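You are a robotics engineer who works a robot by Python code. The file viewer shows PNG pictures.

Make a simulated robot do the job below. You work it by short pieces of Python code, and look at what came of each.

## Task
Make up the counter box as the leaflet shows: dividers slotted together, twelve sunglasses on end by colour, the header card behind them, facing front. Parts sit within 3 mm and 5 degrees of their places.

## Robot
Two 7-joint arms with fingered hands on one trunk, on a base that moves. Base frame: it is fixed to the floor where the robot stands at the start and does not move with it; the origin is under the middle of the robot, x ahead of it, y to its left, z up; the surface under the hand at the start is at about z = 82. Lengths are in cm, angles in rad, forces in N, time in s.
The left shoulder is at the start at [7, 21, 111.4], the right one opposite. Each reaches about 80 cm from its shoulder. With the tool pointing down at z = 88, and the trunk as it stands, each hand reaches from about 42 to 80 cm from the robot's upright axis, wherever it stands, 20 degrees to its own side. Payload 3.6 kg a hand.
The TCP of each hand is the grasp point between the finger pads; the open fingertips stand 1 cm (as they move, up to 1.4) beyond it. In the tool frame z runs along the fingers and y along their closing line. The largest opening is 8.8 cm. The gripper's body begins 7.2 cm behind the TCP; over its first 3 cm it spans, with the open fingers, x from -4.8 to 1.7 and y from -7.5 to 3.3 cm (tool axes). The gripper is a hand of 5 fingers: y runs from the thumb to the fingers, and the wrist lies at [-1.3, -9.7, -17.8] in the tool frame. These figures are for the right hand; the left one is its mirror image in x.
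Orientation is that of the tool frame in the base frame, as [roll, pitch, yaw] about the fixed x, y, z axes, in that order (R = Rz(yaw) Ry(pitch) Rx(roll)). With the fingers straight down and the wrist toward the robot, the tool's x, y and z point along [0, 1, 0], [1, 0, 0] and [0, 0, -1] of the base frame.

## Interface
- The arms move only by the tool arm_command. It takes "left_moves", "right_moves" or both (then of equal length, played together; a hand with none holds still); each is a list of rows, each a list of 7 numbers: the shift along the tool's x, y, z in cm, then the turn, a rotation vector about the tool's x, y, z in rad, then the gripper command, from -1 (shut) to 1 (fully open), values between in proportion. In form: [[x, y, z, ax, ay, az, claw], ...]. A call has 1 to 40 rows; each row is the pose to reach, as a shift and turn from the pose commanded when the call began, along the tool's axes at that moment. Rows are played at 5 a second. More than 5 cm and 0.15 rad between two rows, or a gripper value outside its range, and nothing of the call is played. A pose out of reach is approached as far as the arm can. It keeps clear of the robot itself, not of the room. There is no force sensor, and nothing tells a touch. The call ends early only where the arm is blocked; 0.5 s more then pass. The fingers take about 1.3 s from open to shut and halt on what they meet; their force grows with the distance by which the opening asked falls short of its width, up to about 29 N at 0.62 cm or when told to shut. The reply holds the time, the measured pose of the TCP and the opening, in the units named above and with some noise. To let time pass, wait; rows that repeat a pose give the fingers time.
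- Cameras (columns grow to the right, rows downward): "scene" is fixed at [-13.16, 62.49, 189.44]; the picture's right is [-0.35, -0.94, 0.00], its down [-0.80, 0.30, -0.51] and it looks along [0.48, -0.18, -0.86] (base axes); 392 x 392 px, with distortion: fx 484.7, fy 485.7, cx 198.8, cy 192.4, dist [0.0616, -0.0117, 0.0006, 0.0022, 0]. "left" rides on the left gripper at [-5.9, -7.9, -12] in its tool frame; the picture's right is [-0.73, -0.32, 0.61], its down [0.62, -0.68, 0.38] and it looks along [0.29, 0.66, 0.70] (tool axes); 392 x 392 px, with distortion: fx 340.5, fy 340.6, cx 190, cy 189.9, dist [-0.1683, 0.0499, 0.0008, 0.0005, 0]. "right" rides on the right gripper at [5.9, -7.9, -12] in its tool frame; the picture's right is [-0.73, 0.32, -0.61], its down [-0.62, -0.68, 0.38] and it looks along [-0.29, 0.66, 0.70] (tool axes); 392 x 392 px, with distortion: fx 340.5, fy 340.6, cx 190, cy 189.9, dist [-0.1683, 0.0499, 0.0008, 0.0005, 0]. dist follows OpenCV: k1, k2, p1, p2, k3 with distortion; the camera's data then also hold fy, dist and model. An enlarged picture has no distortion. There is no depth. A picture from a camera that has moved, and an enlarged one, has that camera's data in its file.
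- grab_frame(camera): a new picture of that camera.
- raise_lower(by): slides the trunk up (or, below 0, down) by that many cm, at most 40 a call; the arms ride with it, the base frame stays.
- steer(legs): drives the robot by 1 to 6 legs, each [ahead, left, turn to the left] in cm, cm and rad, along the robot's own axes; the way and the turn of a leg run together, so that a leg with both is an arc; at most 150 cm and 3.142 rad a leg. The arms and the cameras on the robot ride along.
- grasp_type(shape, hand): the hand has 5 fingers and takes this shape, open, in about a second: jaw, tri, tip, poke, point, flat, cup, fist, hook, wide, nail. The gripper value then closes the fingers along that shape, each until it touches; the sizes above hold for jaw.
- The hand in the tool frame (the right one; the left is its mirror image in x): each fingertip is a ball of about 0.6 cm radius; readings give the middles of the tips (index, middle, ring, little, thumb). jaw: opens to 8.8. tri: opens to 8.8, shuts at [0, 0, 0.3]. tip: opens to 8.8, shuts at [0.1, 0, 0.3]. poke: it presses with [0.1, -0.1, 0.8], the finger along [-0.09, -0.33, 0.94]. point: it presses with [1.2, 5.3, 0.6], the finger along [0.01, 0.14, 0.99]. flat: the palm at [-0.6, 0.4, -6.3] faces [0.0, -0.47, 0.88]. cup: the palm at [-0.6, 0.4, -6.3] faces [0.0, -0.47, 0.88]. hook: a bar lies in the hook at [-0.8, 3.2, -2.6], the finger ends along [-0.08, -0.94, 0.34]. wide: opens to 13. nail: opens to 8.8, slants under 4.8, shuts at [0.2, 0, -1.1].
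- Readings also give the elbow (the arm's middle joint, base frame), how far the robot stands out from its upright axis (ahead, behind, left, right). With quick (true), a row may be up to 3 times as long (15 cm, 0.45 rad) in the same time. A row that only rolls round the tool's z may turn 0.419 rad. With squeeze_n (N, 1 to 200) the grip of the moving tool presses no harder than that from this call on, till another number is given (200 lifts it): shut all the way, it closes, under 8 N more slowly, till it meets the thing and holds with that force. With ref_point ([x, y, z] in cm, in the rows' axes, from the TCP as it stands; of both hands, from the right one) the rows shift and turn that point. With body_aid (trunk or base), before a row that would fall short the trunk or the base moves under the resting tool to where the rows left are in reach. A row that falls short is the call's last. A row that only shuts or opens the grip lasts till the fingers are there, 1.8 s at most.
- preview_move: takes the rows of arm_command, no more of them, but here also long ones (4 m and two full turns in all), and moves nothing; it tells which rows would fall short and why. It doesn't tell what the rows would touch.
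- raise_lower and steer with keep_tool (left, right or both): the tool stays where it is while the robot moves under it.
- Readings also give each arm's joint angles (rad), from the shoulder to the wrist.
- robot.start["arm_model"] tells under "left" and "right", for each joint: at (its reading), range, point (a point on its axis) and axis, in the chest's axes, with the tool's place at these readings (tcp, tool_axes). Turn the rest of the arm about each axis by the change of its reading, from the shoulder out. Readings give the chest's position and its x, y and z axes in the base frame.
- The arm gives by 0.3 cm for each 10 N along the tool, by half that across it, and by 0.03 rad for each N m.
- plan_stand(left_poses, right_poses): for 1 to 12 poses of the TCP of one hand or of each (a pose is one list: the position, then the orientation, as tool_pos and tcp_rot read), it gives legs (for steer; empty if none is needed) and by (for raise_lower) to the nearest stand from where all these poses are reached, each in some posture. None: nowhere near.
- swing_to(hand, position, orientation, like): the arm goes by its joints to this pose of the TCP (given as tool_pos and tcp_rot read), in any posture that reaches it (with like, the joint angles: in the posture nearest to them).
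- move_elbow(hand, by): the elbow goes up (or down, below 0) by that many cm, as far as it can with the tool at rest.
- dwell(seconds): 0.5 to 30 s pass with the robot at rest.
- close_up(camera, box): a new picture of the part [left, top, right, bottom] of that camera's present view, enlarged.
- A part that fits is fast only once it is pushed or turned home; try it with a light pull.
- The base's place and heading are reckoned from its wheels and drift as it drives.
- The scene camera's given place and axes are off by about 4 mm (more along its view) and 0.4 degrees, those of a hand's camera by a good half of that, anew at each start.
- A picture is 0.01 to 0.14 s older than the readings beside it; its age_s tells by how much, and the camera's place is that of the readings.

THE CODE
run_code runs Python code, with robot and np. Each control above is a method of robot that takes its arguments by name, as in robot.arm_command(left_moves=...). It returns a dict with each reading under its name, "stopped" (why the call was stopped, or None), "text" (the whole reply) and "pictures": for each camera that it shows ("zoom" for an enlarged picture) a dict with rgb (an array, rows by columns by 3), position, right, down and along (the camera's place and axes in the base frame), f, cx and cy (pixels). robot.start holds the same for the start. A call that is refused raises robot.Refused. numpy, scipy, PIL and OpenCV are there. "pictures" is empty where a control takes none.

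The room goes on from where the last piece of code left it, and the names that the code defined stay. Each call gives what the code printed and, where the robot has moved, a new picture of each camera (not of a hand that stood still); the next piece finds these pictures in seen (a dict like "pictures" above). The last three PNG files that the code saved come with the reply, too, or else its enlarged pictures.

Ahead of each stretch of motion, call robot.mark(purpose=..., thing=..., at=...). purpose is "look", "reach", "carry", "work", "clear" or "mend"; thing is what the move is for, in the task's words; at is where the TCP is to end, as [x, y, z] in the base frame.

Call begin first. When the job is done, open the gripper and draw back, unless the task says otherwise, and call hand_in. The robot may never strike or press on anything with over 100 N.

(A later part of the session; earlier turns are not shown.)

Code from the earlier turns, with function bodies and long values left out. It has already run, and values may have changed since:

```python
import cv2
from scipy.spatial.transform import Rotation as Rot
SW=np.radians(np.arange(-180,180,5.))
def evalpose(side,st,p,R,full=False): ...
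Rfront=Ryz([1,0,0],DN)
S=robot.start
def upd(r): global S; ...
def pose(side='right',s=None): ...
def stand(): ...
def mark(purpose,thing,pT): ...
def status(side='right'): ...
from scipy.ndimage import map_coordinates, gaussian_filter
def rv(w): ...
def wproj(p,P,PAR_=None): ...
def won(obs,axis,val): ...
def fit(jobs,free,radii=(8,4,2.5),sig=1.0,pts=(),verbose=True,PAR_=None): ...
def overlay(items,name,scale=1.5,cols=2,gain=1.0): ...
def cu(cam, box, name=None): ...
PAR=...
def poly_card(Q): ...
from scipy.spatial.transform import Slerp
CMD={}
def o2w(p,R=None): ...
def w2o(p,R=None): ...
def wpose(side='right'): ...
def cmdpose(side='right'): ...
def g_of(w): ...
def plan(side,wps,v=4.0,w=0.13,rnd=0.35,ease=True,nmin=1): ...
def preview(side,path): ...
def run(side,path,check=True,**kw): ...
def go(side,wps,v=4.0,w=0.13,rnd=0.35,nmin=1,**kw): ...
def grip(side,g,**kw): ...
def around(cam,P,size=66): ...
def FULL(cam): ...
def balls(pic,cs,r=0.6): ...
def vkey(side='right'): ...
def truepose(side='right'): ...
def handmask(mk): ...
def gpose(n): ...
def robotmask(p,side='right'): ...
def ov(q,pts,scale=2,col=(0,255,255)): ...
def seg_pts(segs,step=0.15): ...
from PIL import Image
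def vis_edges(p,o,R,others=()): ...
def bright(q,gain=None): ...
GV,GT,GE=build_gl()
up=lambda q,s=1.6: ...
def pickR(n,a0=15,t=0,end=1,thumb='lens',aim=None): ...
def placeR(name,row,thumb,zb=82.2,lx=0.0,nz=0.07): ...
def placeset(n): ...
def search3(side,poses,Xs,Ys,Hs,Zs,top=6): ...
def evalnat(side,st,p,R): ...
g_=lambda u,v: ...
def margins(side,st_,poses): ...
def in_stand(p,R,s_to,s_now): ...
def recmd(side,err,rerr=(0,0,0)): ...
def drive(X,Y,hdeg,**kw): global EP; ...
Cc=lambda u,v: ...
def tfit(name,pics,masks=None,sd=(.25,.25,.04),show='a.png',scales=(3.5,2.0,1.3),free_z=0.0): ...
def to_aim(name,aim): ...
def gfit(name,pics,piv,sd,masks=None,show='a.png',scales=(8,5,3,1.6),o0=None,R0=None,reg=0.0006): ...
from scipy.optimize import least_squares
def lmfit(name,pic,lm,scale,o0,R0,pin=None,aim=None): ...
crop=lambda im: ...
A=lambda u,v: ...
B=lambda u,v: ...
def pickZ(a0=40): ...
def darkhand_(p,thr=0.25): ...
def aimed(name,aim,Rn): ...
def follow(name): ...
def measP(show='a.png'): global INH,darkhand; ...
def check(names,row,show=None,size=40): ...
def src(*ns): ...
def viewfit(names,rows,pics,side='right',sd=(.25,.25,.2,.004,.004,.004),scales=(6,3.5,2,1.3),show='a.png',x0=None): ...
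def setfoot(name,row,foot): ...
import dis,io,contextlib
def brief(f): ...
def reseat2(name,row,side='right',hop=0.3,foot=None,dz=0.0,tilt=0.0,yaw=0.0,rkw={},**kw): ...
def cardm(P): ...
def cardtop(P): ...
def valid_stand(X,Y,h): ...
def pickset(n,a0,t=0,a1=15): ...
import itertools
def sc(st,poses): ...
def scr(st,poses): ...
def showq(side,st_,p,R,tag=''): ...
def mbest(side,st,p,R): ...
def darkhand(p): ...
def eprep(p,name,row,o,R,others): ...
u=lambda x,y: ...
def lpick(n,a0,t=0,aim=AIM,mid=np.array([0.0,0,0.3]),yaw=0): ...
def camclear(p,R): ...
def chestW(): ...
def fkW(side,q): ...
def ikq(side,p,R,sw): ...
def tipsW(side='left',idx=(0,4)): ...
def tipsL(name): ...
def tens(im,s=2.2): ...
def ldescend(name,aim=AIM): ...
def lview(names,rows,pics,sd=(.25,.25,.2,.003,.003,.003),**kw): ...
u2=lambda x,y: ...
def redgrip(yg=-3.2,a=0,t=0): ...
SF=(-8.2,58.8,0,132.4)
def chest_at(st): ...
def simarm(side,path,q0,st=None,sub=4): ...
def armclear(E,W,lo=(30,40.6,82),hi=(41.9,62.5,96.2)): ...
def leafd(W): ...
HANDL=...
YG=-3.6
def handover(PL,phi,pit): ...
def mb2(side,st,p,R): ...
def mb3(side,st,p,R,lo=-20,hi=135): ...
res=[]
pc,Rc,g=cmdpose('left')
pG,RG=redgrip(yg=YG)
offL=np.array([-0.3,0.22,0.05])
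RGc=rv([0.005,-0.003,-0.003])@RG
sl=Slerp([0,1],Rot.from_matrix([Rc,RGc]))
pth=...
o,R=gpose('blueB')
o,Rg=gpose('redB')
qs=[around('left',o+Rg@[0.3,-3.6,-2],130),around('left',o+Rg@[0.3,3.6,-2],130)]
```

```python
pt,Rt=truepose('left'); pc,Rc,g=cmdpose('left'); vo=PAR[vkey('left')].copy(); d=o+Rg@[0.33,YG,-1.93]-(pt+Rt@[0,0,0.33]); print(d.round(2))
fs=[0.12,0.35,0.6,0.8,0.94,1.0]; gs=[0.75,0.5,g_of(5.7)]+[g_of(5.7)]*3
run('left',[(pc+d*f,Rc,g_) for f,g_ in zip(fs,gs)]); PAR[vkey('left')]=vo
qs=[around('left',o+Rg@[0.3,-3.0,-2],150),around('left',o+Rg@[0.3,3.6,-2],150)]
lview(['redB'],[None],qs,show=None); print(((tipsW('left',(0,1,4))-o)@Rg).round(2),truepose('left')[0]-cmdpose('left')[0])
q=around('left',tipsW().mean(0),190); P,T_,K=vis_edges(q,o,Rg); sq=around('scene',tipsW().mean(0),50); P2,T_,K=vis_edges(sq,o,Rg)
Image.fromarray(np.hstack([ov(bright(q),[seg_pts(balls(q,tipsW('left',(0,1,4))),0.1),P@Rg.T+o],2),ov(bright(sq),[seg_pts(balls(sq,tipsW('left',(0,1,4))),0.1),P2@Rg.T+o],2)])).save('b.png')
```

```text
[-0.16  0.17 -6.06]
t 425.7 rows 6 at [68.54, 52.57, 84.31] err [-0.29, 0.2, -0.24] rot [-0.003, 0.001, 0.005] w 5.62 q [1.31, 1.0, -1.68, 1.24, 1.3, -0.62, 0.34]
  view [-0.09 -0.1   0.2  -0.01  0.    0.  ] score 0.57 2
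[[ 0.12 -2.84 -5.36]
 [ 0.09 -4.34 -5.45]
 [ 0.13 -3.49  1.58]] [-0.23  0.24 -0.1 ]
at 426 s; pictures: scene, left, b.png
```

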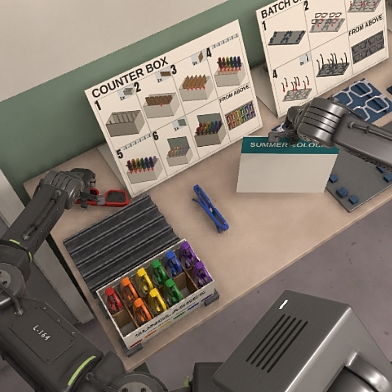

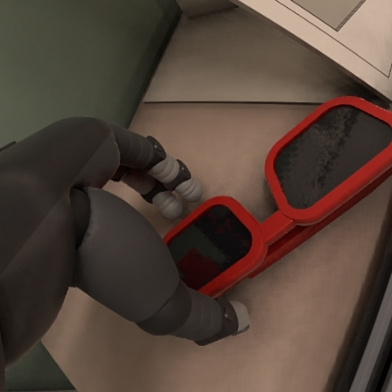

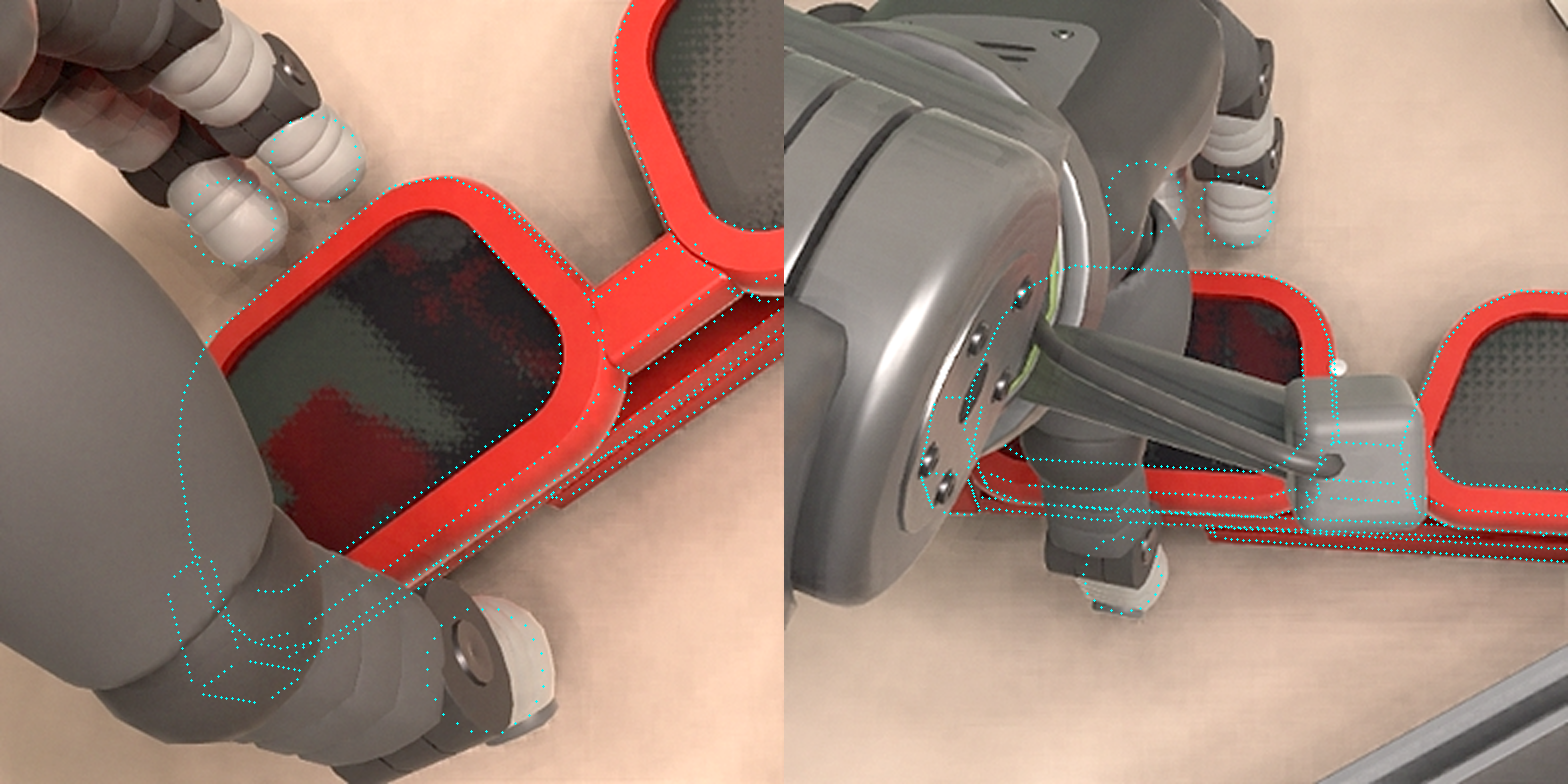

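```python
pc,Rc,g=cmdpose('left'); vo=PAR[vkey('left')].copy(); d=Rg@[0.26,0,0]
run('left',[(pc+d,Rc,g),(pc+d,Rc,-1)],squeeze_n=12); PAR[vkey('left')]=vo
qs=[around('left',o+Rg@[0.3,-3.0,-2],150),around('left',o+Rg@[0.3,3.6,-2],150)]; sq=around('scene',o+Rg@[0.3,2.5,-2],56); sq['_rm']=robotmask(sq,'left')
gfit('redB',qs+[sq],[0.3,YG,-2],[.1,.1,.1,.02,.02,.03],show='a.png',scales=(5,3,1.6)); o,Rg=gpose('redB'); print(((tipsW('left',(0,1,4))-o)@Rg).round(2))
```

```text
t 427.4 rows 2 at [68.52, 52.48, 84.01] err [-0.31, 0.1, -0.28] rot [-0.003, 0.001, 0.005] w 3.81 q [1.31, 0.99, -1.68, 1.23, 1.3, -0.61, 0.34]
  redB [65.05 50.97 84.32] normal [ 0.01  0.04 -1.  ] long [-0.59 -0.81 -0.04] score 0.52
[[ 0.5  -2.61 -4.41]
 [ 0.57 -4.08 -4.39]
 [ 0.5  -3.35  0.66]]
at 427 s; pictures: scene, left, a.png
```

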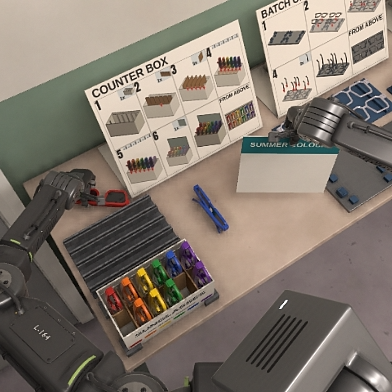

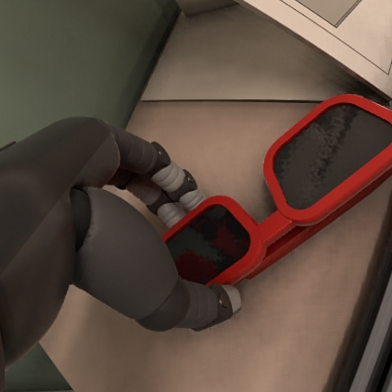

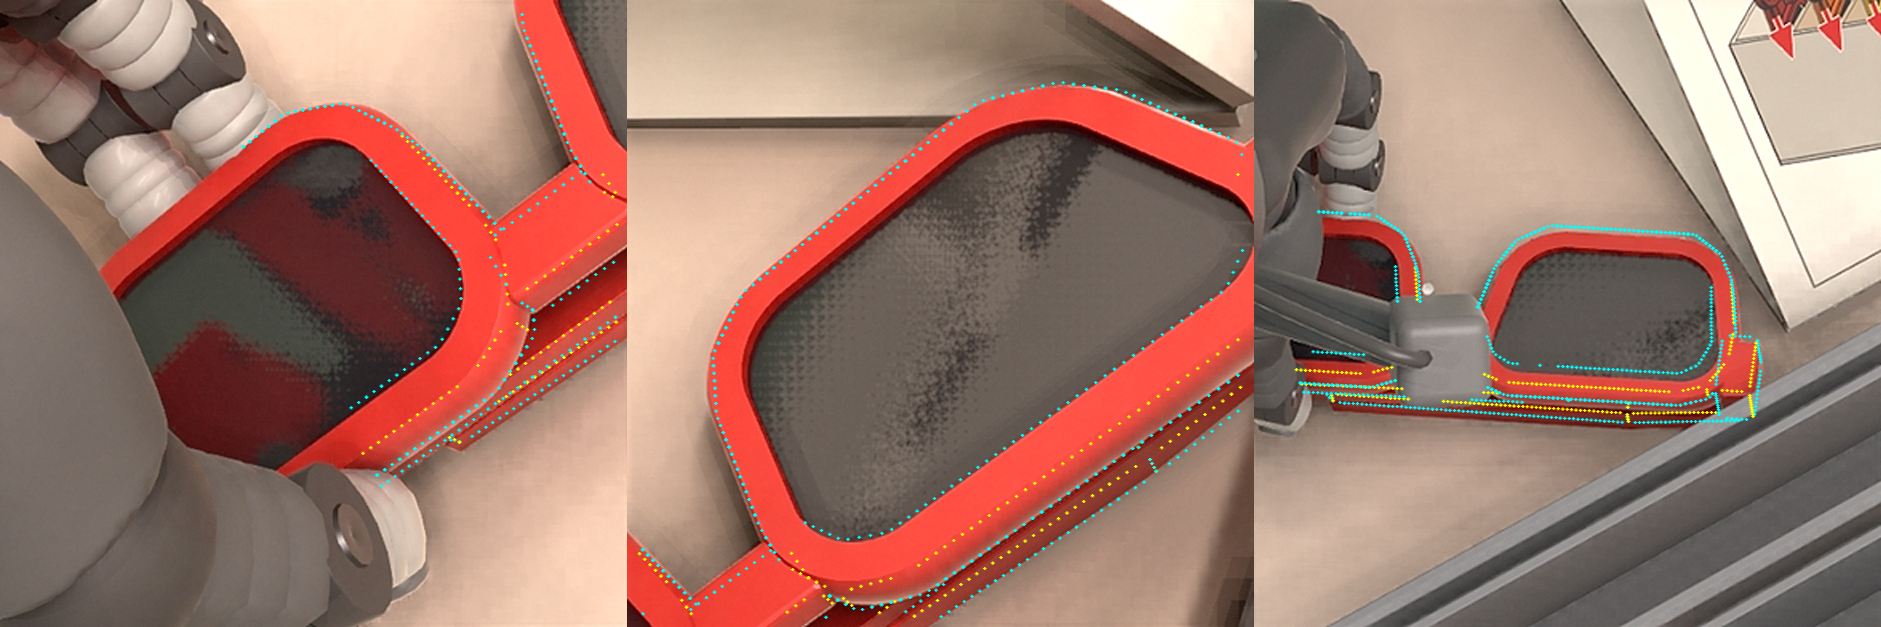

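```python
pc,Rc,g=cmdpose('left'); vo=PAR[vkey('left')].copy(); pt,Rt=truepose('left'); INHL=(Rt.T@(o-pt),Rt.T@Rg); a=FULL('left')['rgb']
mark('carry','red sunglasses',[49,60,98]); go('left',[(pc+[0.35,0.25,1.2],None,None),(pc+[0.4,0.3,3.6],None,None)],v=[0.7,1.2]); PAR[vkey('left')]=vo
def followL(name):
    pt,Rt=truepose('left'); PAR[name]=np.r_[pt+Rt@INHL[0],Rot.from_matrix(Rt@INHL[1]).as_rotvec()]
followL('redB'); o,Rg=gpose('redB')
qs=[around('left',o+Rg@[0.3,-3.0,-2],150),around('left',o+Rg@[0.3,3.6,-2],150)]; sq=around('scene',o+Rg@[0.3,2.5,-2],56); sq['_rm']=robotmask(sq,'left')
gfit('redB',qs+[sq],[0.3,YG,-2],[.1,.1,.1,.04,.04,.03],show='a.png',scales=(8,5,3,1.6)); o,Rg=gpose('redB'); print(((tipsW('left',(0,1,4))-o)@Rg).round(2))
```

```text
t 429.0 rows 6 at [68.78, 52.87, 87.69] err [-0.44, 0.19, -0.2] rot [-0.003, 0.001, 0.005] w 3.60 q [1.36, 1.03, -1.64, 1.28, 1.32, -0.7, 0.31]
  redB [65.12 51.12 87.6 ] normal [ 0.06  0.11 -0.99] long [-0.58 -0.81 -0.12] score 0.57
[[ 0.48 -2.8  -4.42]
 [ 0.53 -4.34 -4.44]
 [ 0.44 -3.59  0.67]]
at 429 s; pictures: scene, left, a.png
```

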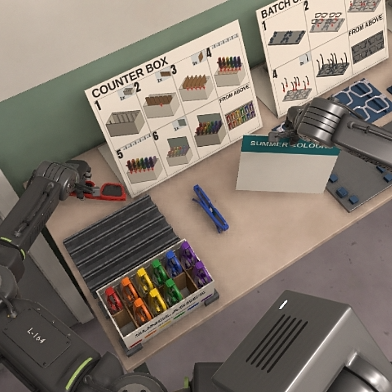

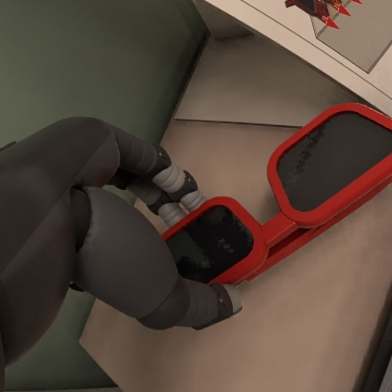

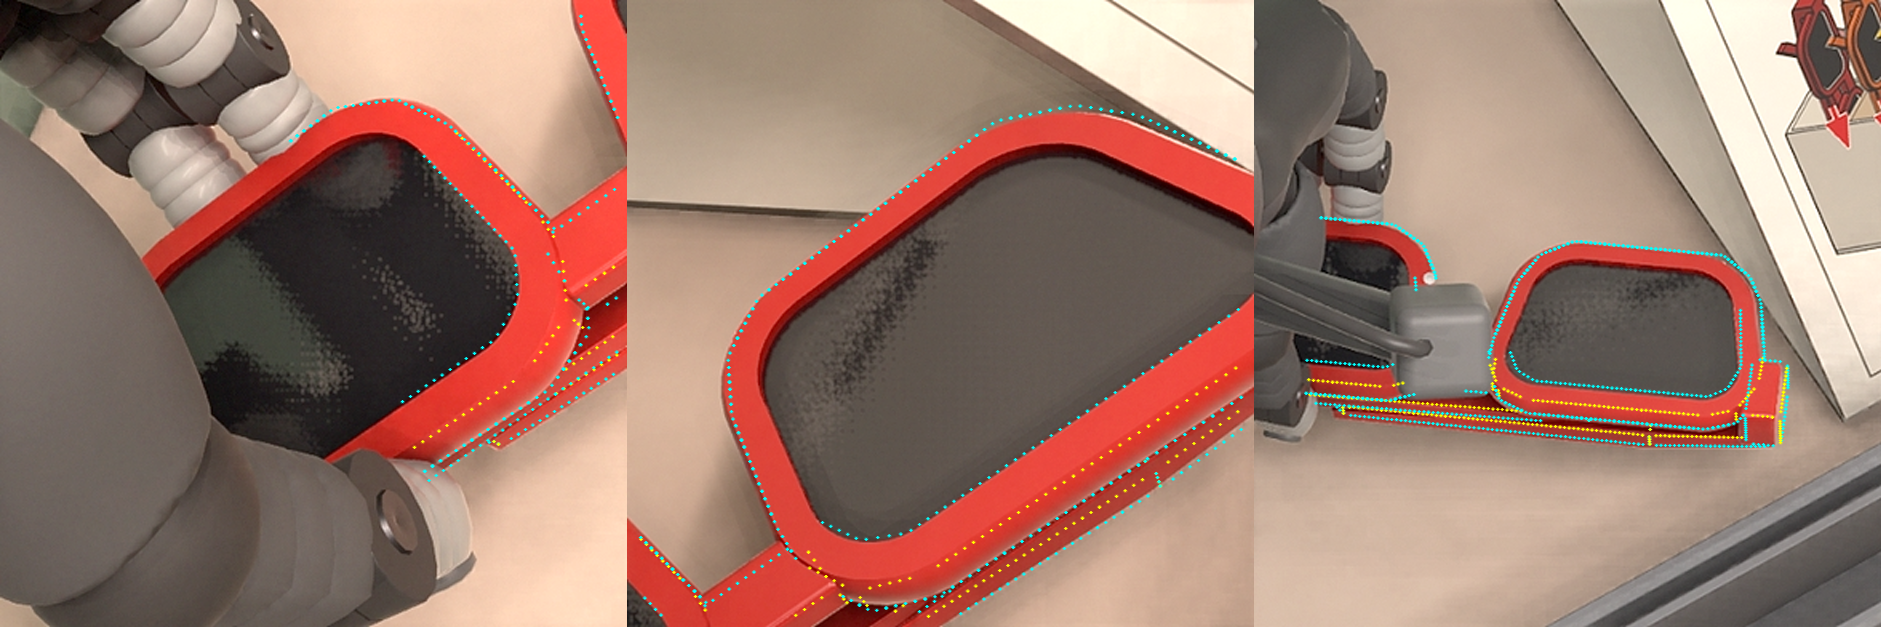

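```python
q0=cu('left',[262,80,392,210]); vo=PAR[vkey('left')].copy(); upd(robot.dwell(seconds=2.5)); PAR[vkey('left')]=vo; q1=cu('left',[262,80,392,210])
d=np.abs(gaussian_filter(q0['rgb'].astype(float),(1,1,0))-gaussian_filter(q1['rgb'].astype(float),(1,1,0)))
Image.fromarray(np.hstack([up(bright(q0),1.4),up(bright(q1),1.4),cv2.resize(np.clip(d*6,0,255).astype(np.uint8),None,fx=1.4,fy=1.4)])).save('a.png')
red=lambda q:(q['rgb'][...,0].astype(float)>1.9*q['rgb'][...,1]+5)
for q in (q0,q1): m=red(q); yy,xx=np.nonzero(m); print(m.sum(),xx.mean().round(2),yy.mean().round(2))
```

```text
34904 223.45 256.87
34892 223.44 256.97
at 432 s; pictures: scene, a.png
```

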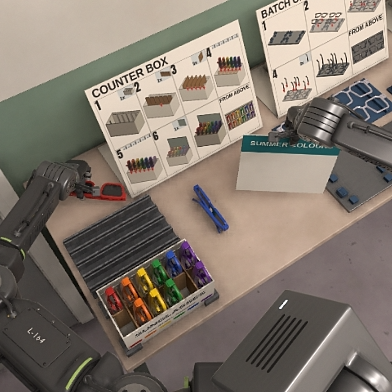

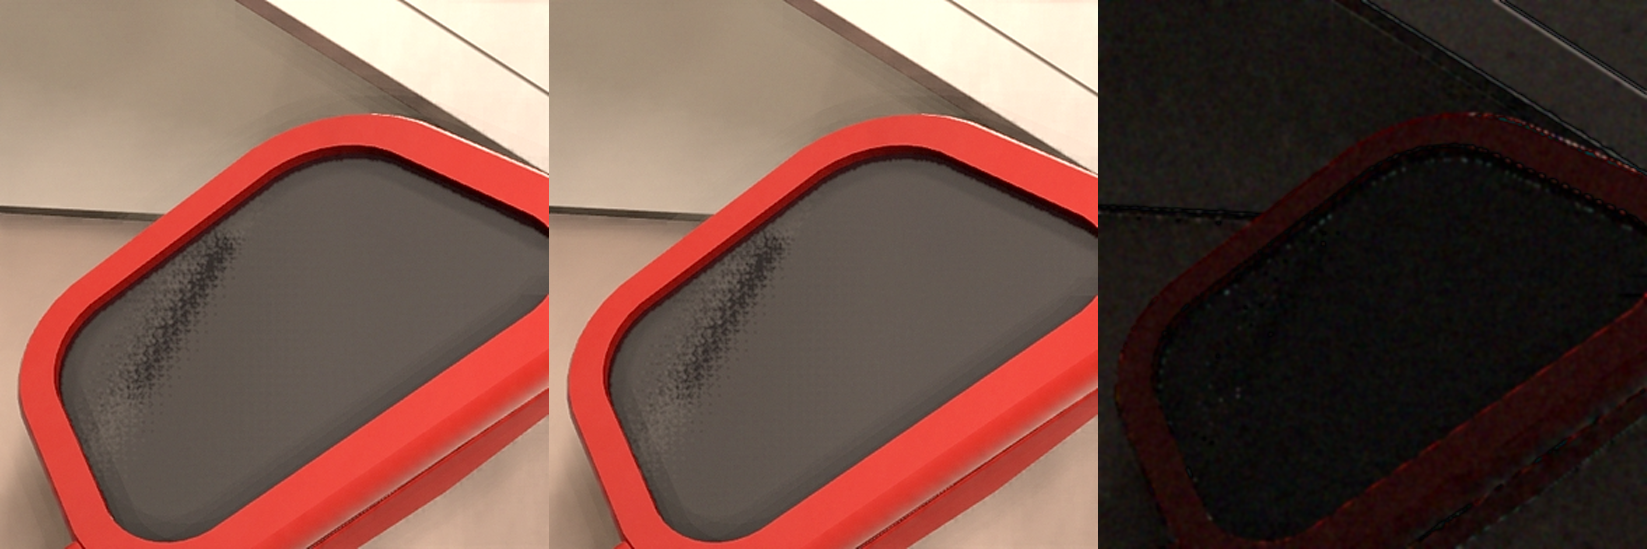

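```python
pt,Rt=truepose('left'); o,Rg=gpose('redB'); INHL=(Rt.T@(o-pt),Rt.T@Rg)
def lift_trunk(by):
    err={k:(pose(k)[0]-CMD[k][0],Rot.from_matrix(pose(k)[1]@CMD[k][1].T).as_rotvec()) for k in CMD}
    upd(robot.raise_lower(by=float(round(by,1))))
    for k in CMD: recmd(k,*err[k])
_,_,_,oH,RgH=handover((48,70,100),-90,68); RLw=RgH@INHL[1].T; pLw=oH-RLw@INHL[0]
sF=(-8.2,58.8,0.0); s_now=stand(); p1,R1=in_stand(*w2o(pLw,RLw),sF,s_now); p1,R1=o2w(p1,R1); print(pLw.round(1),p1.round(1),Rot.from_matrix(R1@Rt.T).as_rotvec().round(2))
lift_trunk(132.4-s_now[3]); status('left'); status('right')
pc,Rc,g=cmdpose('left'); pth=plan('left',[(p1,R1,None)],v=3.0,w=0.1)
pr,Rr=wpose('right'); CARD=np.array([[x,0,z] for x in np.linspace(-10.5,10.5,22) for z in np.linspace(-1,18.8,20)])@Rr.T+pr
from scipy.spatial.distance import cdist
print([(round(cdist((GV@INHL[1].T+INHL[0])@R_.T+p_,CARD).min(),1),round(cdist(HANDL@R_.T+p_,CARD).min(),1),round(leafd(HANDL@R_.T+p_),1)) for p_,R_,_ in pth]); print([armclear(E,W) for q_,E,W,e in simarm('left',pth,S['left_joint angles'])],preview('left',pth))
```

```text
[48.  70.  99.9] [47.6 31.7 99.9] [-0.42  0.27  0.05]
t 433.9 left T [ 68.87  53.08 102.43] y [0.807, -0.59, -0.02] z [0.004, 0.039, -0.999] w 3.6 q [ 1.39  1.03 -1.68  1.28  1.33 -0.69  0.32] E [ 40.  78. 129.] stand [ -5.84  53.03  -0.58 132.49]
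t 433.9 right T [ 42.3   13.13 121.62] y [0.843, -0.537, 0.003] z [0.001, -0.004, -1.0] w 0.0 q [ 1.73  0.49 -1.57  1.56  1.13 -1.33  1.11] E [  6.   6. 137.] stand [ -5.84  53.03  -0.58 132.49]
[(np.float64(26.2), np.float64(30.5), np.float64(6.9)), (np.float64(23.6), np.float64(28.7), np.float64(6.6)), (np.float64(20.8), np.float64(26.8), np.float64(7.2)), (np.float64(18.1), np.float64(25.0), np.float64(8.3)), (np.float64(15.4), np.float64(23.2), np.float64(8.8)), (np.float64(12.8), np.float64(21.6), np.float64(9.8)), (np.float64(10.4), np.float64(20.1), np.float64(11.2)), (np.float64(8.2), np.float64(18.1), np.float64(12.7)), (np.float64(5.9), np.float64(15.4), np.float64(14.2)), (np.float64(4.1), np.float64(12.8), np.float64(15.7)), (np.float64(3.6), np.float64(10.4), np.float64(17.1)), (np.float64(3.8), np.float64(9.6), np.float64(17.6))]
[24.5, 23.9, 23.2, 22.5, 21.6, 20.5, 19.3, 18.1, 17.0, 15.9, 15.0, 14.6] every row is in reach
at 434 s; pictures: scene, right, left
```

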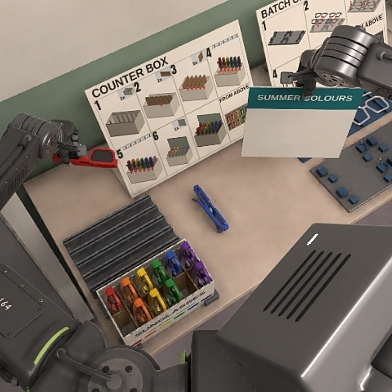

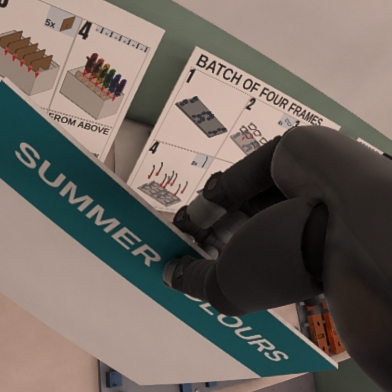

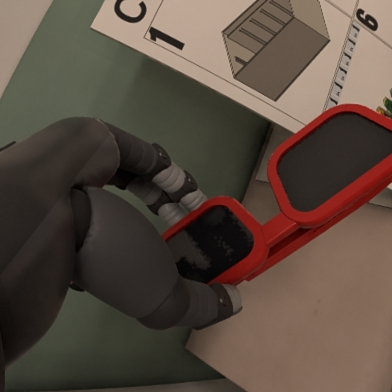

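```python
p1,R1=o2w(*in_stand(*w2o(pLw+[0,1.5,0],RLw),sF,stand())); go('left',[(p1,R1,None)],v=3.0,w=0.1)
drive(-8.2,58.8,0); status('left'); status('right')
```

```text
t 436.7 rows 11 at [47.85, 33.21, 100.14] err [-0.54, 0.23, 0.21] rot [-0.003, 0.006, 0.004] w 3.60 q [1.12, 0.89, -1.52, 1.79, 0.76, -0.64, 1.36]
  leg [-3.96  4.93  0.58]
  stand [ -8.2   58.91  -0.01 132.76] stopped None
t 439.1 left T [ 47.67  71.12 100.41] y [1.0, -0.015, -0.001] z [-0.007, -0.459, -0.888] w 3.6 q [ 1.12  0.89 -1.52  1.79  0.76 -0.64  1.36] E [ 19. 101. 124.] stand [ -8.2   58.91  -0.01 132.76]
t 439.1 right T [ 53.78  50.85 121.72] y [1.0, -0.001, 0.006] z [0.006, -0.003, -1.0] w 0.0 q [ 1.73  0.49 -1.58  1.56  1.13 -1.33  1.11] E [ 27.  26. 137.] stand [ -8.2   58.91  -0.01 132.76]
at 439 s; pictures: scene, right, left
```

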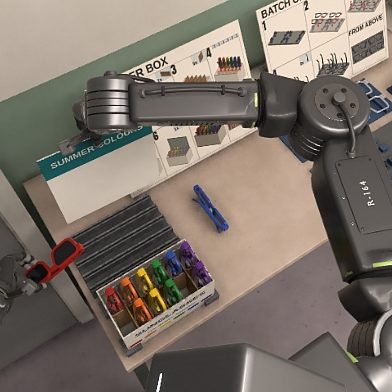

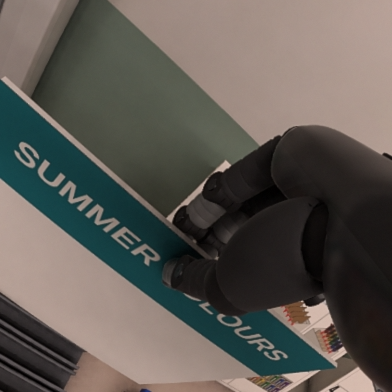

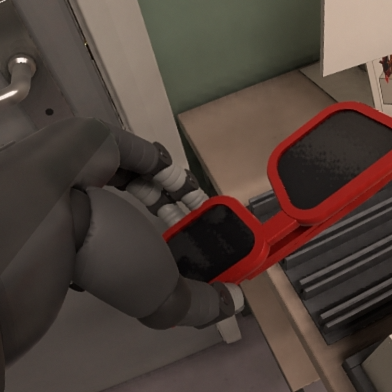

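```python
print(np.round(poly_card(PAR),2).tolist(),{k:np.round(PAR[k],3).tolist() for k in PAR if k in ('card','thc','th','K0','rack')})
qa=cu('scene',[56,215,106,265]); qb=cu('scene',[120,182,170,232])
Image.fromarray(np.hstack([up(bright(qa),2),up(bright(qb),2)])).save('a.png')
ql=cu('left',[236,170,392,326]); ql2=cu('left',[290,20,392,122]); Image.fromarray(np.hstack([up(bright(ql),2),up(bright(ql2),2)])).save('b.png')
```

```text
[[-10.51, 0.0], [10.51, 0.0], [10.51, -19.3], [-10.51, -19.3]] {'card': [21.03, 19.3], 'th': [0.301], 'thc': [0.264], 'K0': [59.428, 51.501, 102.126, -0.001, -0.032, -0.001]}
at 439 s; pictures: a.png, b.png
```

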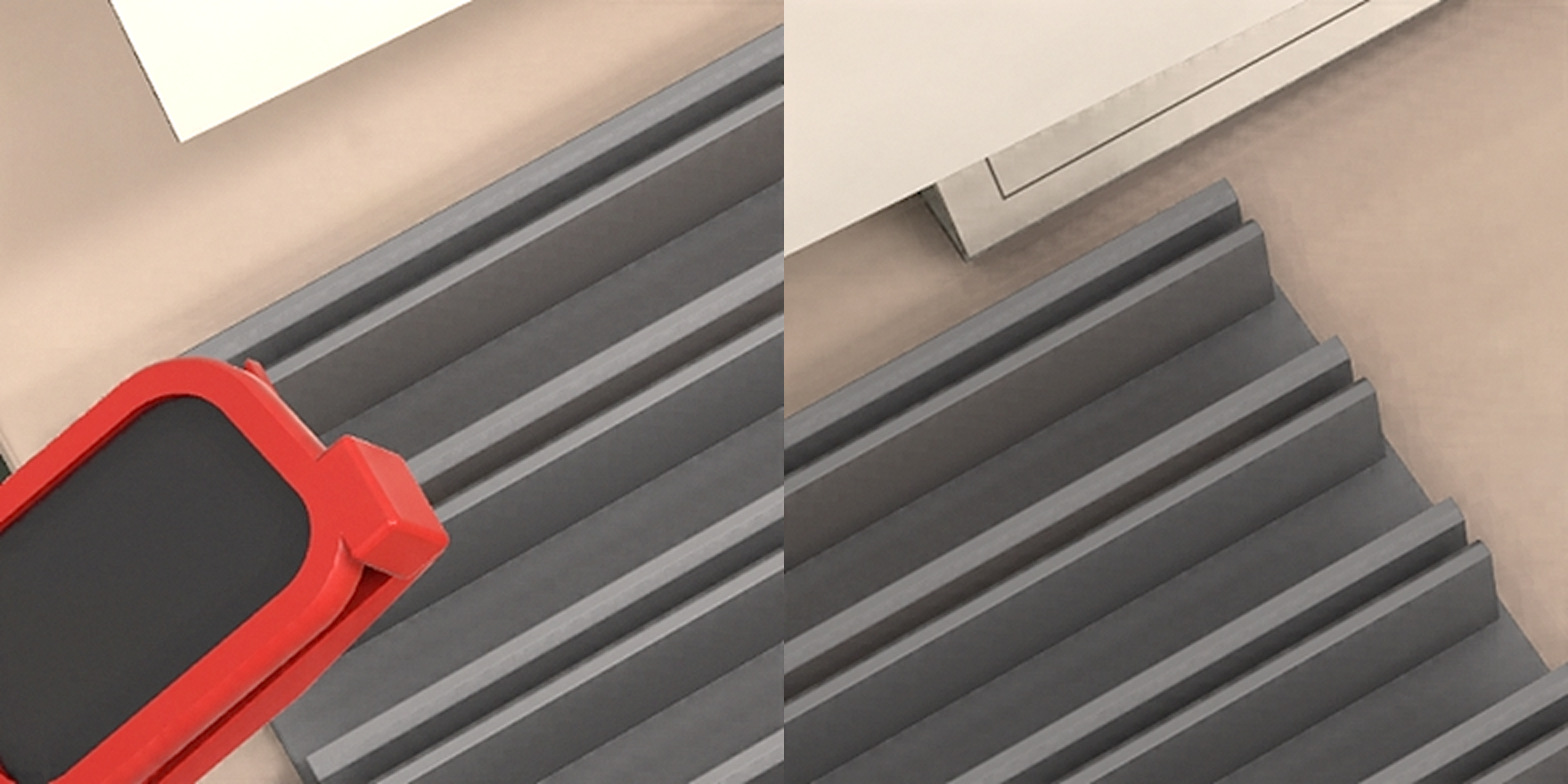

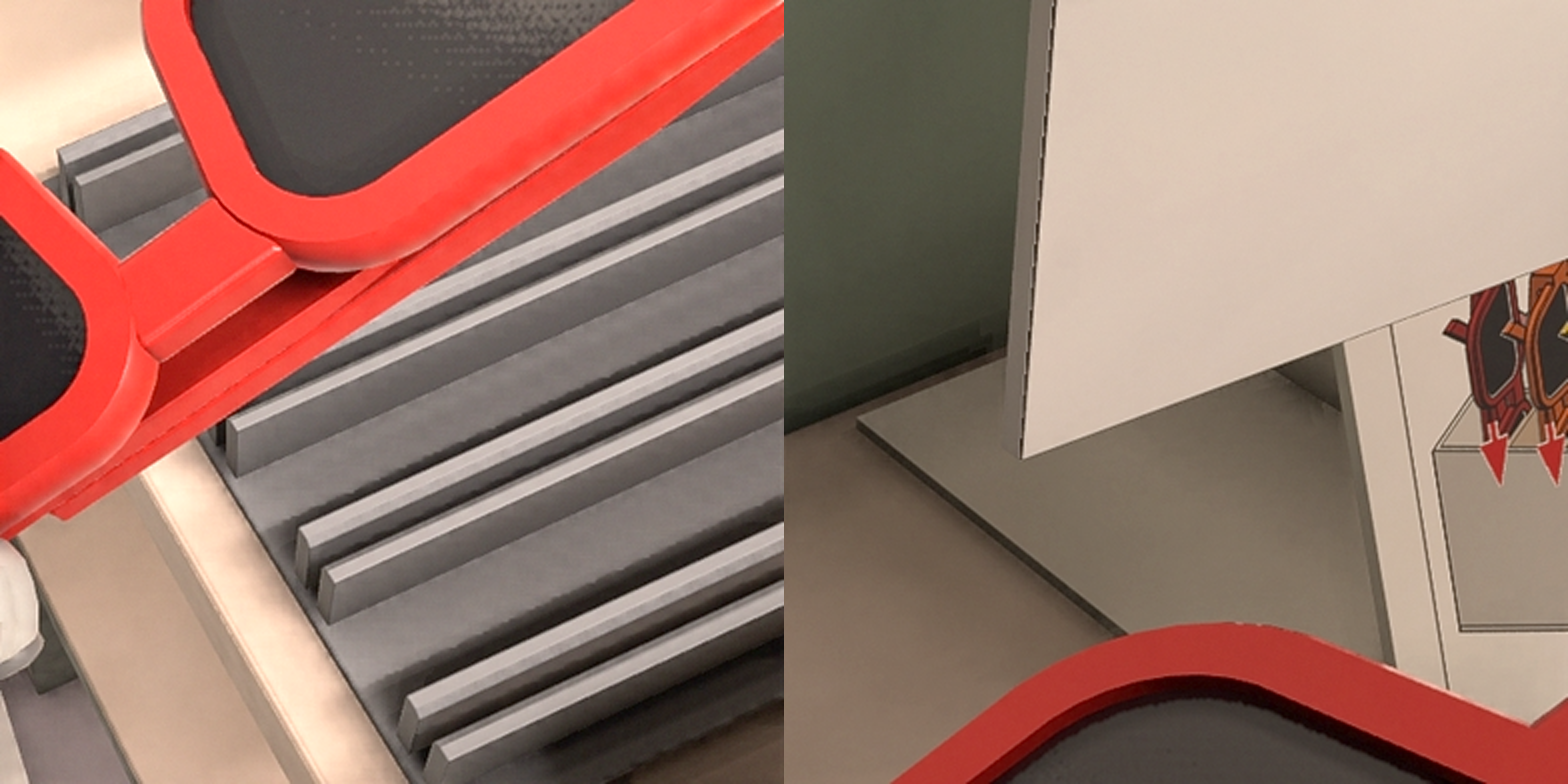

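```python
def U(x,y,s=2,x0=0): return (np.array([x-x0,y])+.5)/s-.5
for nm,(x,y) in dict(back_top_back=(1227,178),back_chamfer_low=(1240,203),front_top_back=(1252,220),front_top_front=(1259,230),r2_back=(1339,336),r2_front=(1373,388),r3_back=(1452,498),r3_front=(1488,550)).items(): print(nm,won((qb,U(x,y,2,784)),2,84.6).round(2))
p_=won((qb,U(1259,230,2,784)),2,84.6); print('foot',won((qb,U(1273,298,2,784)),0,p_[0]).round(2))
def cardP(P,k='C'):
    return P[k][:3],rv(P[k][3:])
def cardseg(P,front=True,k='C'):
    o,R=cardP(P,k); w=P['card'][0]/2; h=P['card'][1]; t=0.132; c=lambda x,y,z:o+R@[x,y,z]
    return np.array([[c(-t,-w,0),c(-t,w,0)],[c(t,-w,0),c(t,w,0)],[c(-t,-w,0),c(-t,-w,-h)],[c(-t,w,0),c(-t,w,-h)],[c(-t,-w,-h),c(-t,w,-h)]])
pr,Rr=wpose('right'); PAR['C']=np.r_[pr+[-0.1,-0.05,1.12],0,0,0]
cs=[around('scene',pr+[0,9,-3],70),around('scene',pr+[0,9,-16],60),around('scene',pr+[0,-8,-16],60)]
cr=[cu('right',[0,60,150,210]),cu('right',[250,290,352,392]),cu('right',[70,290,172,392])]
overlay([(q,cardseg(PAR)) for q in cs+cr],'a.png',scale=1.4,cols=3,gain=1.2)
```

```text
back_top_back [60.52 39.74 84.6 ]
back_chamfer_low [60.  39.8 84.6]
front_top_back [59.62 39.8  84.6 ]
front_top_front [59.4 39.8 84.6]
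r2_back [57.02 39.74 84.6 ]
r2_front [55.91 39.77 84.6 ]
r3_back [53.54 39.76 84.6 ]
r3_front [52.44 39.77 84.6 ]
foot [59.4  39.77 82.39]
Traceback (most recent call last):
  File "code299", line 13, in <module>
    overlay([(q,cardseg(PAR)) for q in cs+cr],'a.png',scale=1.4,cols=3,gain=1.2)
    ~~~~~~~^^^^^^^^^^^^^^^^^^^^^^^^^^^^^^^^^^^^^^^^^^^^^^^^^^^^^^^^^^^^^^^^^^^^^
TypeError: 'int' object does not support item assignment
at 439 s; pictures: 1937_zoom.png, 1938_zoom.png, 1939_zoom.png
```

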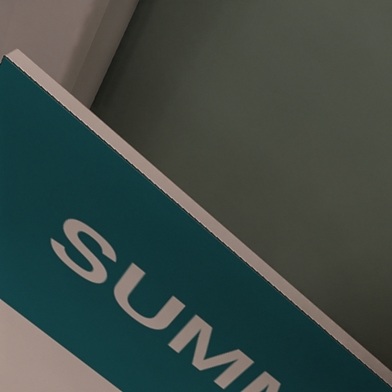

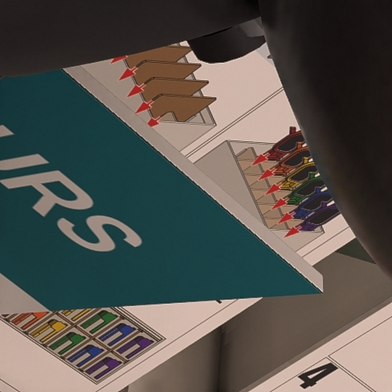

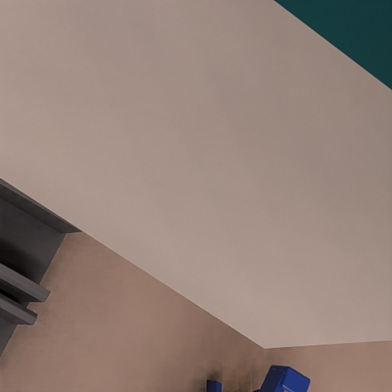

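```python
Z={}
import types,builtins
def gnames(co):
    s={i.argval for i in dis.get_instructions(co) if i.opname=='LOAD_GLOBAL'}
    for c in co.co_consts:
        if isinstance(c,types.CodeType): s|=gnames(c)
    return s
use={}
for k,v in list(globals().items()):
    if isinstance(v,types.FunctionType) and v.__globals__ is globals():
        for n in gnames(v.__code__):
            if n in globals() and not callable(globals()[n]) and not isinstance(globals()[n],types.ModuleType) and len(n)<=3: use.setdefault(n,[]).append(k)
for n,v in use.items(): print(n,type(globals()[n]).__name__,v[:6])
overlay([(q,cardseg(PAR)) for q in cs+cr],'a.png',scale=1.4,cols=3,gain=1.2)
```

```text
EP int ['cu', 'o2w', 'w2o', 'FULL', 'drive']
LOG list ['cu', 'upd', 'FULL', 'vkey']
Z dict ['show', 'px', 'overlay', 'sil_show']
AM dict ['fk']
RT ndarray ['toT', 'toB', 'pose', 'campose', 'chestW']
SW ndarray ['ik_all', 'posture', 'margins', 'showq', 'mbest', 'ikq']
ARM dict ['ik_all', 'simarm']
PAR dict ['report', 'wproj', 'wray', 'fit', 'pmodel', 'allplates']
CEN ndarray ['report']
S dict ['pose', 'stand', 'status', 'cmdpose', 'tool_ray_full', 'fit_held']
TH float64 ['stand']
C0 ndarray ['campose', 'rim', 'ribs', 'inwall', 'corner', 'ribfoot']
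PF dict ['pm', 'rects_now', 'carry_short']
YAW dict ['allplates', 'rects_now', 'carry_guess', 'ipt', 'lpt', 'carry_short']
CMD dict ['cmdpose', 'run', 'drive', 'recmd', 'lift_trunk']
OFF ndarray ['run', 'vprior', 'carry_glasses', 'carry_front', 'clearance']
z6 ndarray ['refit_long']
XS float ['refit_long']
sh list ['refit_long', 'measure_short']
h int ['refit_long']
V str ['refit_long', 'measure_short']
H ConvexHull ['refit_long']
pOK ndarray ['carry_short']
kOK int ['carry_short']
HN str ['carry_short', 'measure_short', 'feed_short', 'release_short', 'home_short', 'check_seated']
ROK ndarray ['carry_short']
pa list ['A']
pr ndarray ['B']
GL dict ['setg']
HUE dict ['colmask']
COL dict ['cellpose', 'wallmask']
SQ int ['carry_glasses', 'carry_front']
INH tuple ['carry_glasses', 'measure_glasses', 'measure_in', 'measure_in2', 'meas', 'carry_front']
G3 float ['to_hover', 'hover_path']
A0 dict ['to_hover', 'descend_pinch', 'raise_hang', 'measure_hang', 'hover_path']
GT ndarray ['vis_edges']
GV ndarray ['vis_edges', 'efit', 'footview', 'obstacles']
GE list ['vis_edges']
Rt ndarray ['circ']
pt ndarray ['circ']
GP ndarray ['clearance']
pcx dict ['Cc']
s_ ndarray ['Cc']
mh ndarray ['measP']
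YG float ['handover']
at 439 s; pictures: a.png
```

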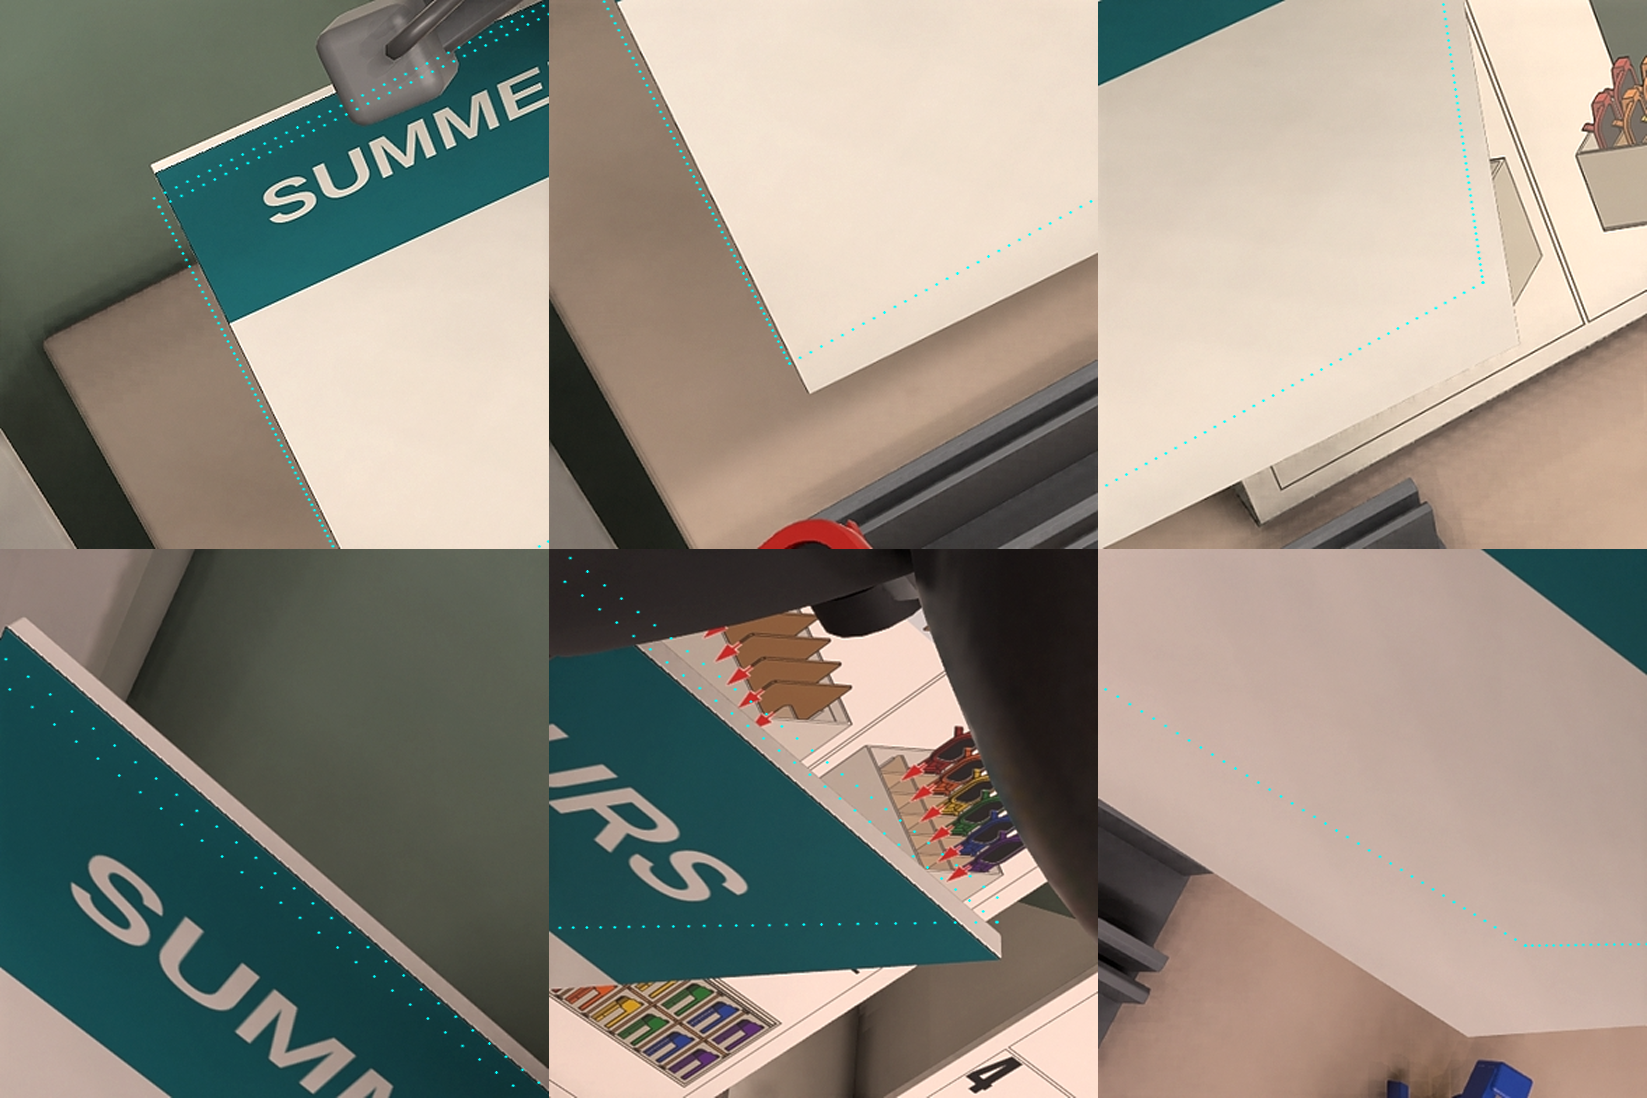

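```python
def cpt(x,y,z):
    return lambda P:cardP(P)[0]+cardP(P)[1]@[0.132*x,y*P['card'][0]/2,-z*P['card'][1]]
LM=[(cs[0],U(155,173,1.4),cpt(-1,1,0)),(cs[1],U(262,393,1.4),cpt(-1,1,1)),(cs[2],U(422,343,1.4),cpt(-1,-1,1)),(cr[0],U(7,79,1.4),cpt(-1,1,0)),(cr[1],U(451,409,1.4),cpt(-1,-1,0)),(cr[2],U(371,488,1.4),cpt(-1,-1,1))]
VR=vkey('right'); PAR[VR]=np.zeros(6); C_0=PAR['C'].copy()
def res_(x):
    PAR['C']=C_0+x[:6]; PAR[VR]=x[6:12].copy(); PAR['card']=np.array([21.03,19.8+x[12]])
    return np.r_[np.concatenate([(wproj(q_,f_(PAR))[0]-uv_)/1.5 for q_,uv_,f_ in LM]),x[6:12]/[.6,.6,.2,.004,.004,.008],x[12]/0.4]
r=least_squares(res_,np.zeros(13)); res_(r.x); print(r.fun.round(1)); print('card',PAR['C'].round(3).tolist(),'view',PAR[VR].round(3).tolist(),'H',PAR['card'])
jobs=[(q,cardseg,handmask(None)) for q in cs+cr]
fit(jobs,{'C':(None,[.3,.3,.3,.03,.03,.03]),VR:(np.zeros(6),[.6,.6,.2,.004,.004,.008]),'card':(np.array([21.03,19.8]),[.03,.3])},radii=(6,3),sig=2)
overlay([(q,cardseg(PAR)) for q in cs+cr],'a.png',scale=1.4,cols=3,gain=1.2)
pt,Rt=truepose('right'); oc,Rcd=cardP(PAR); print('in hand',(Rt.T@(oc-pt)).round(2),Rot.from_matrix(Rcd@Rfront@Rt.T).as_rotvec().round(3),'true-cmd',(pt-cmdpose()[0]).round(2),'reading',(wpose()[0]-cmdpose()[0]).round(2))
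```

```text
[ 0.1 -0.2  0.1  0.3 -0.1 -0.1  0.  -0.1 -0.2  0.1  0.3  0.   0.4  0.   0.1 -0.2 -0.2 -0.3  0.6]
card [54.023, 50.161, 122.636, 0.008, 0.067, -0.042] view [0.221, 0.025, 0.014, -0.001, -0.001, -0.003] H [21.03 20.06]
  C [53.9679, 50.165, 122.6987, 0.0101, 0.0677, -0.0411] +- [0.08, 0.024, 0.101, 0.002, 0.004, 0.002]
  vr205 [0.2444, -0.0391, -0.0402, -0.0016, -0.0008, -0.0041] +- [0.113, 0.149, 0.099, 0.003, 0.003, 0.003]
  card [21.0286, 20.0031] +- [0.027, 0.101]
  n/med res [(100, 0.14), (76, 0.08), (81, 0.33), (110, 0.13), (149, 0.09), (77, 0.16)]
in hand [-0.24 -0.02 -1.17] [ 0.01  0.07 -0.04] true-cmd [-0.01  0.13 -0.48] reading [-0.24  0.22 -0.46]
at 439 s; pictures: a.png
```

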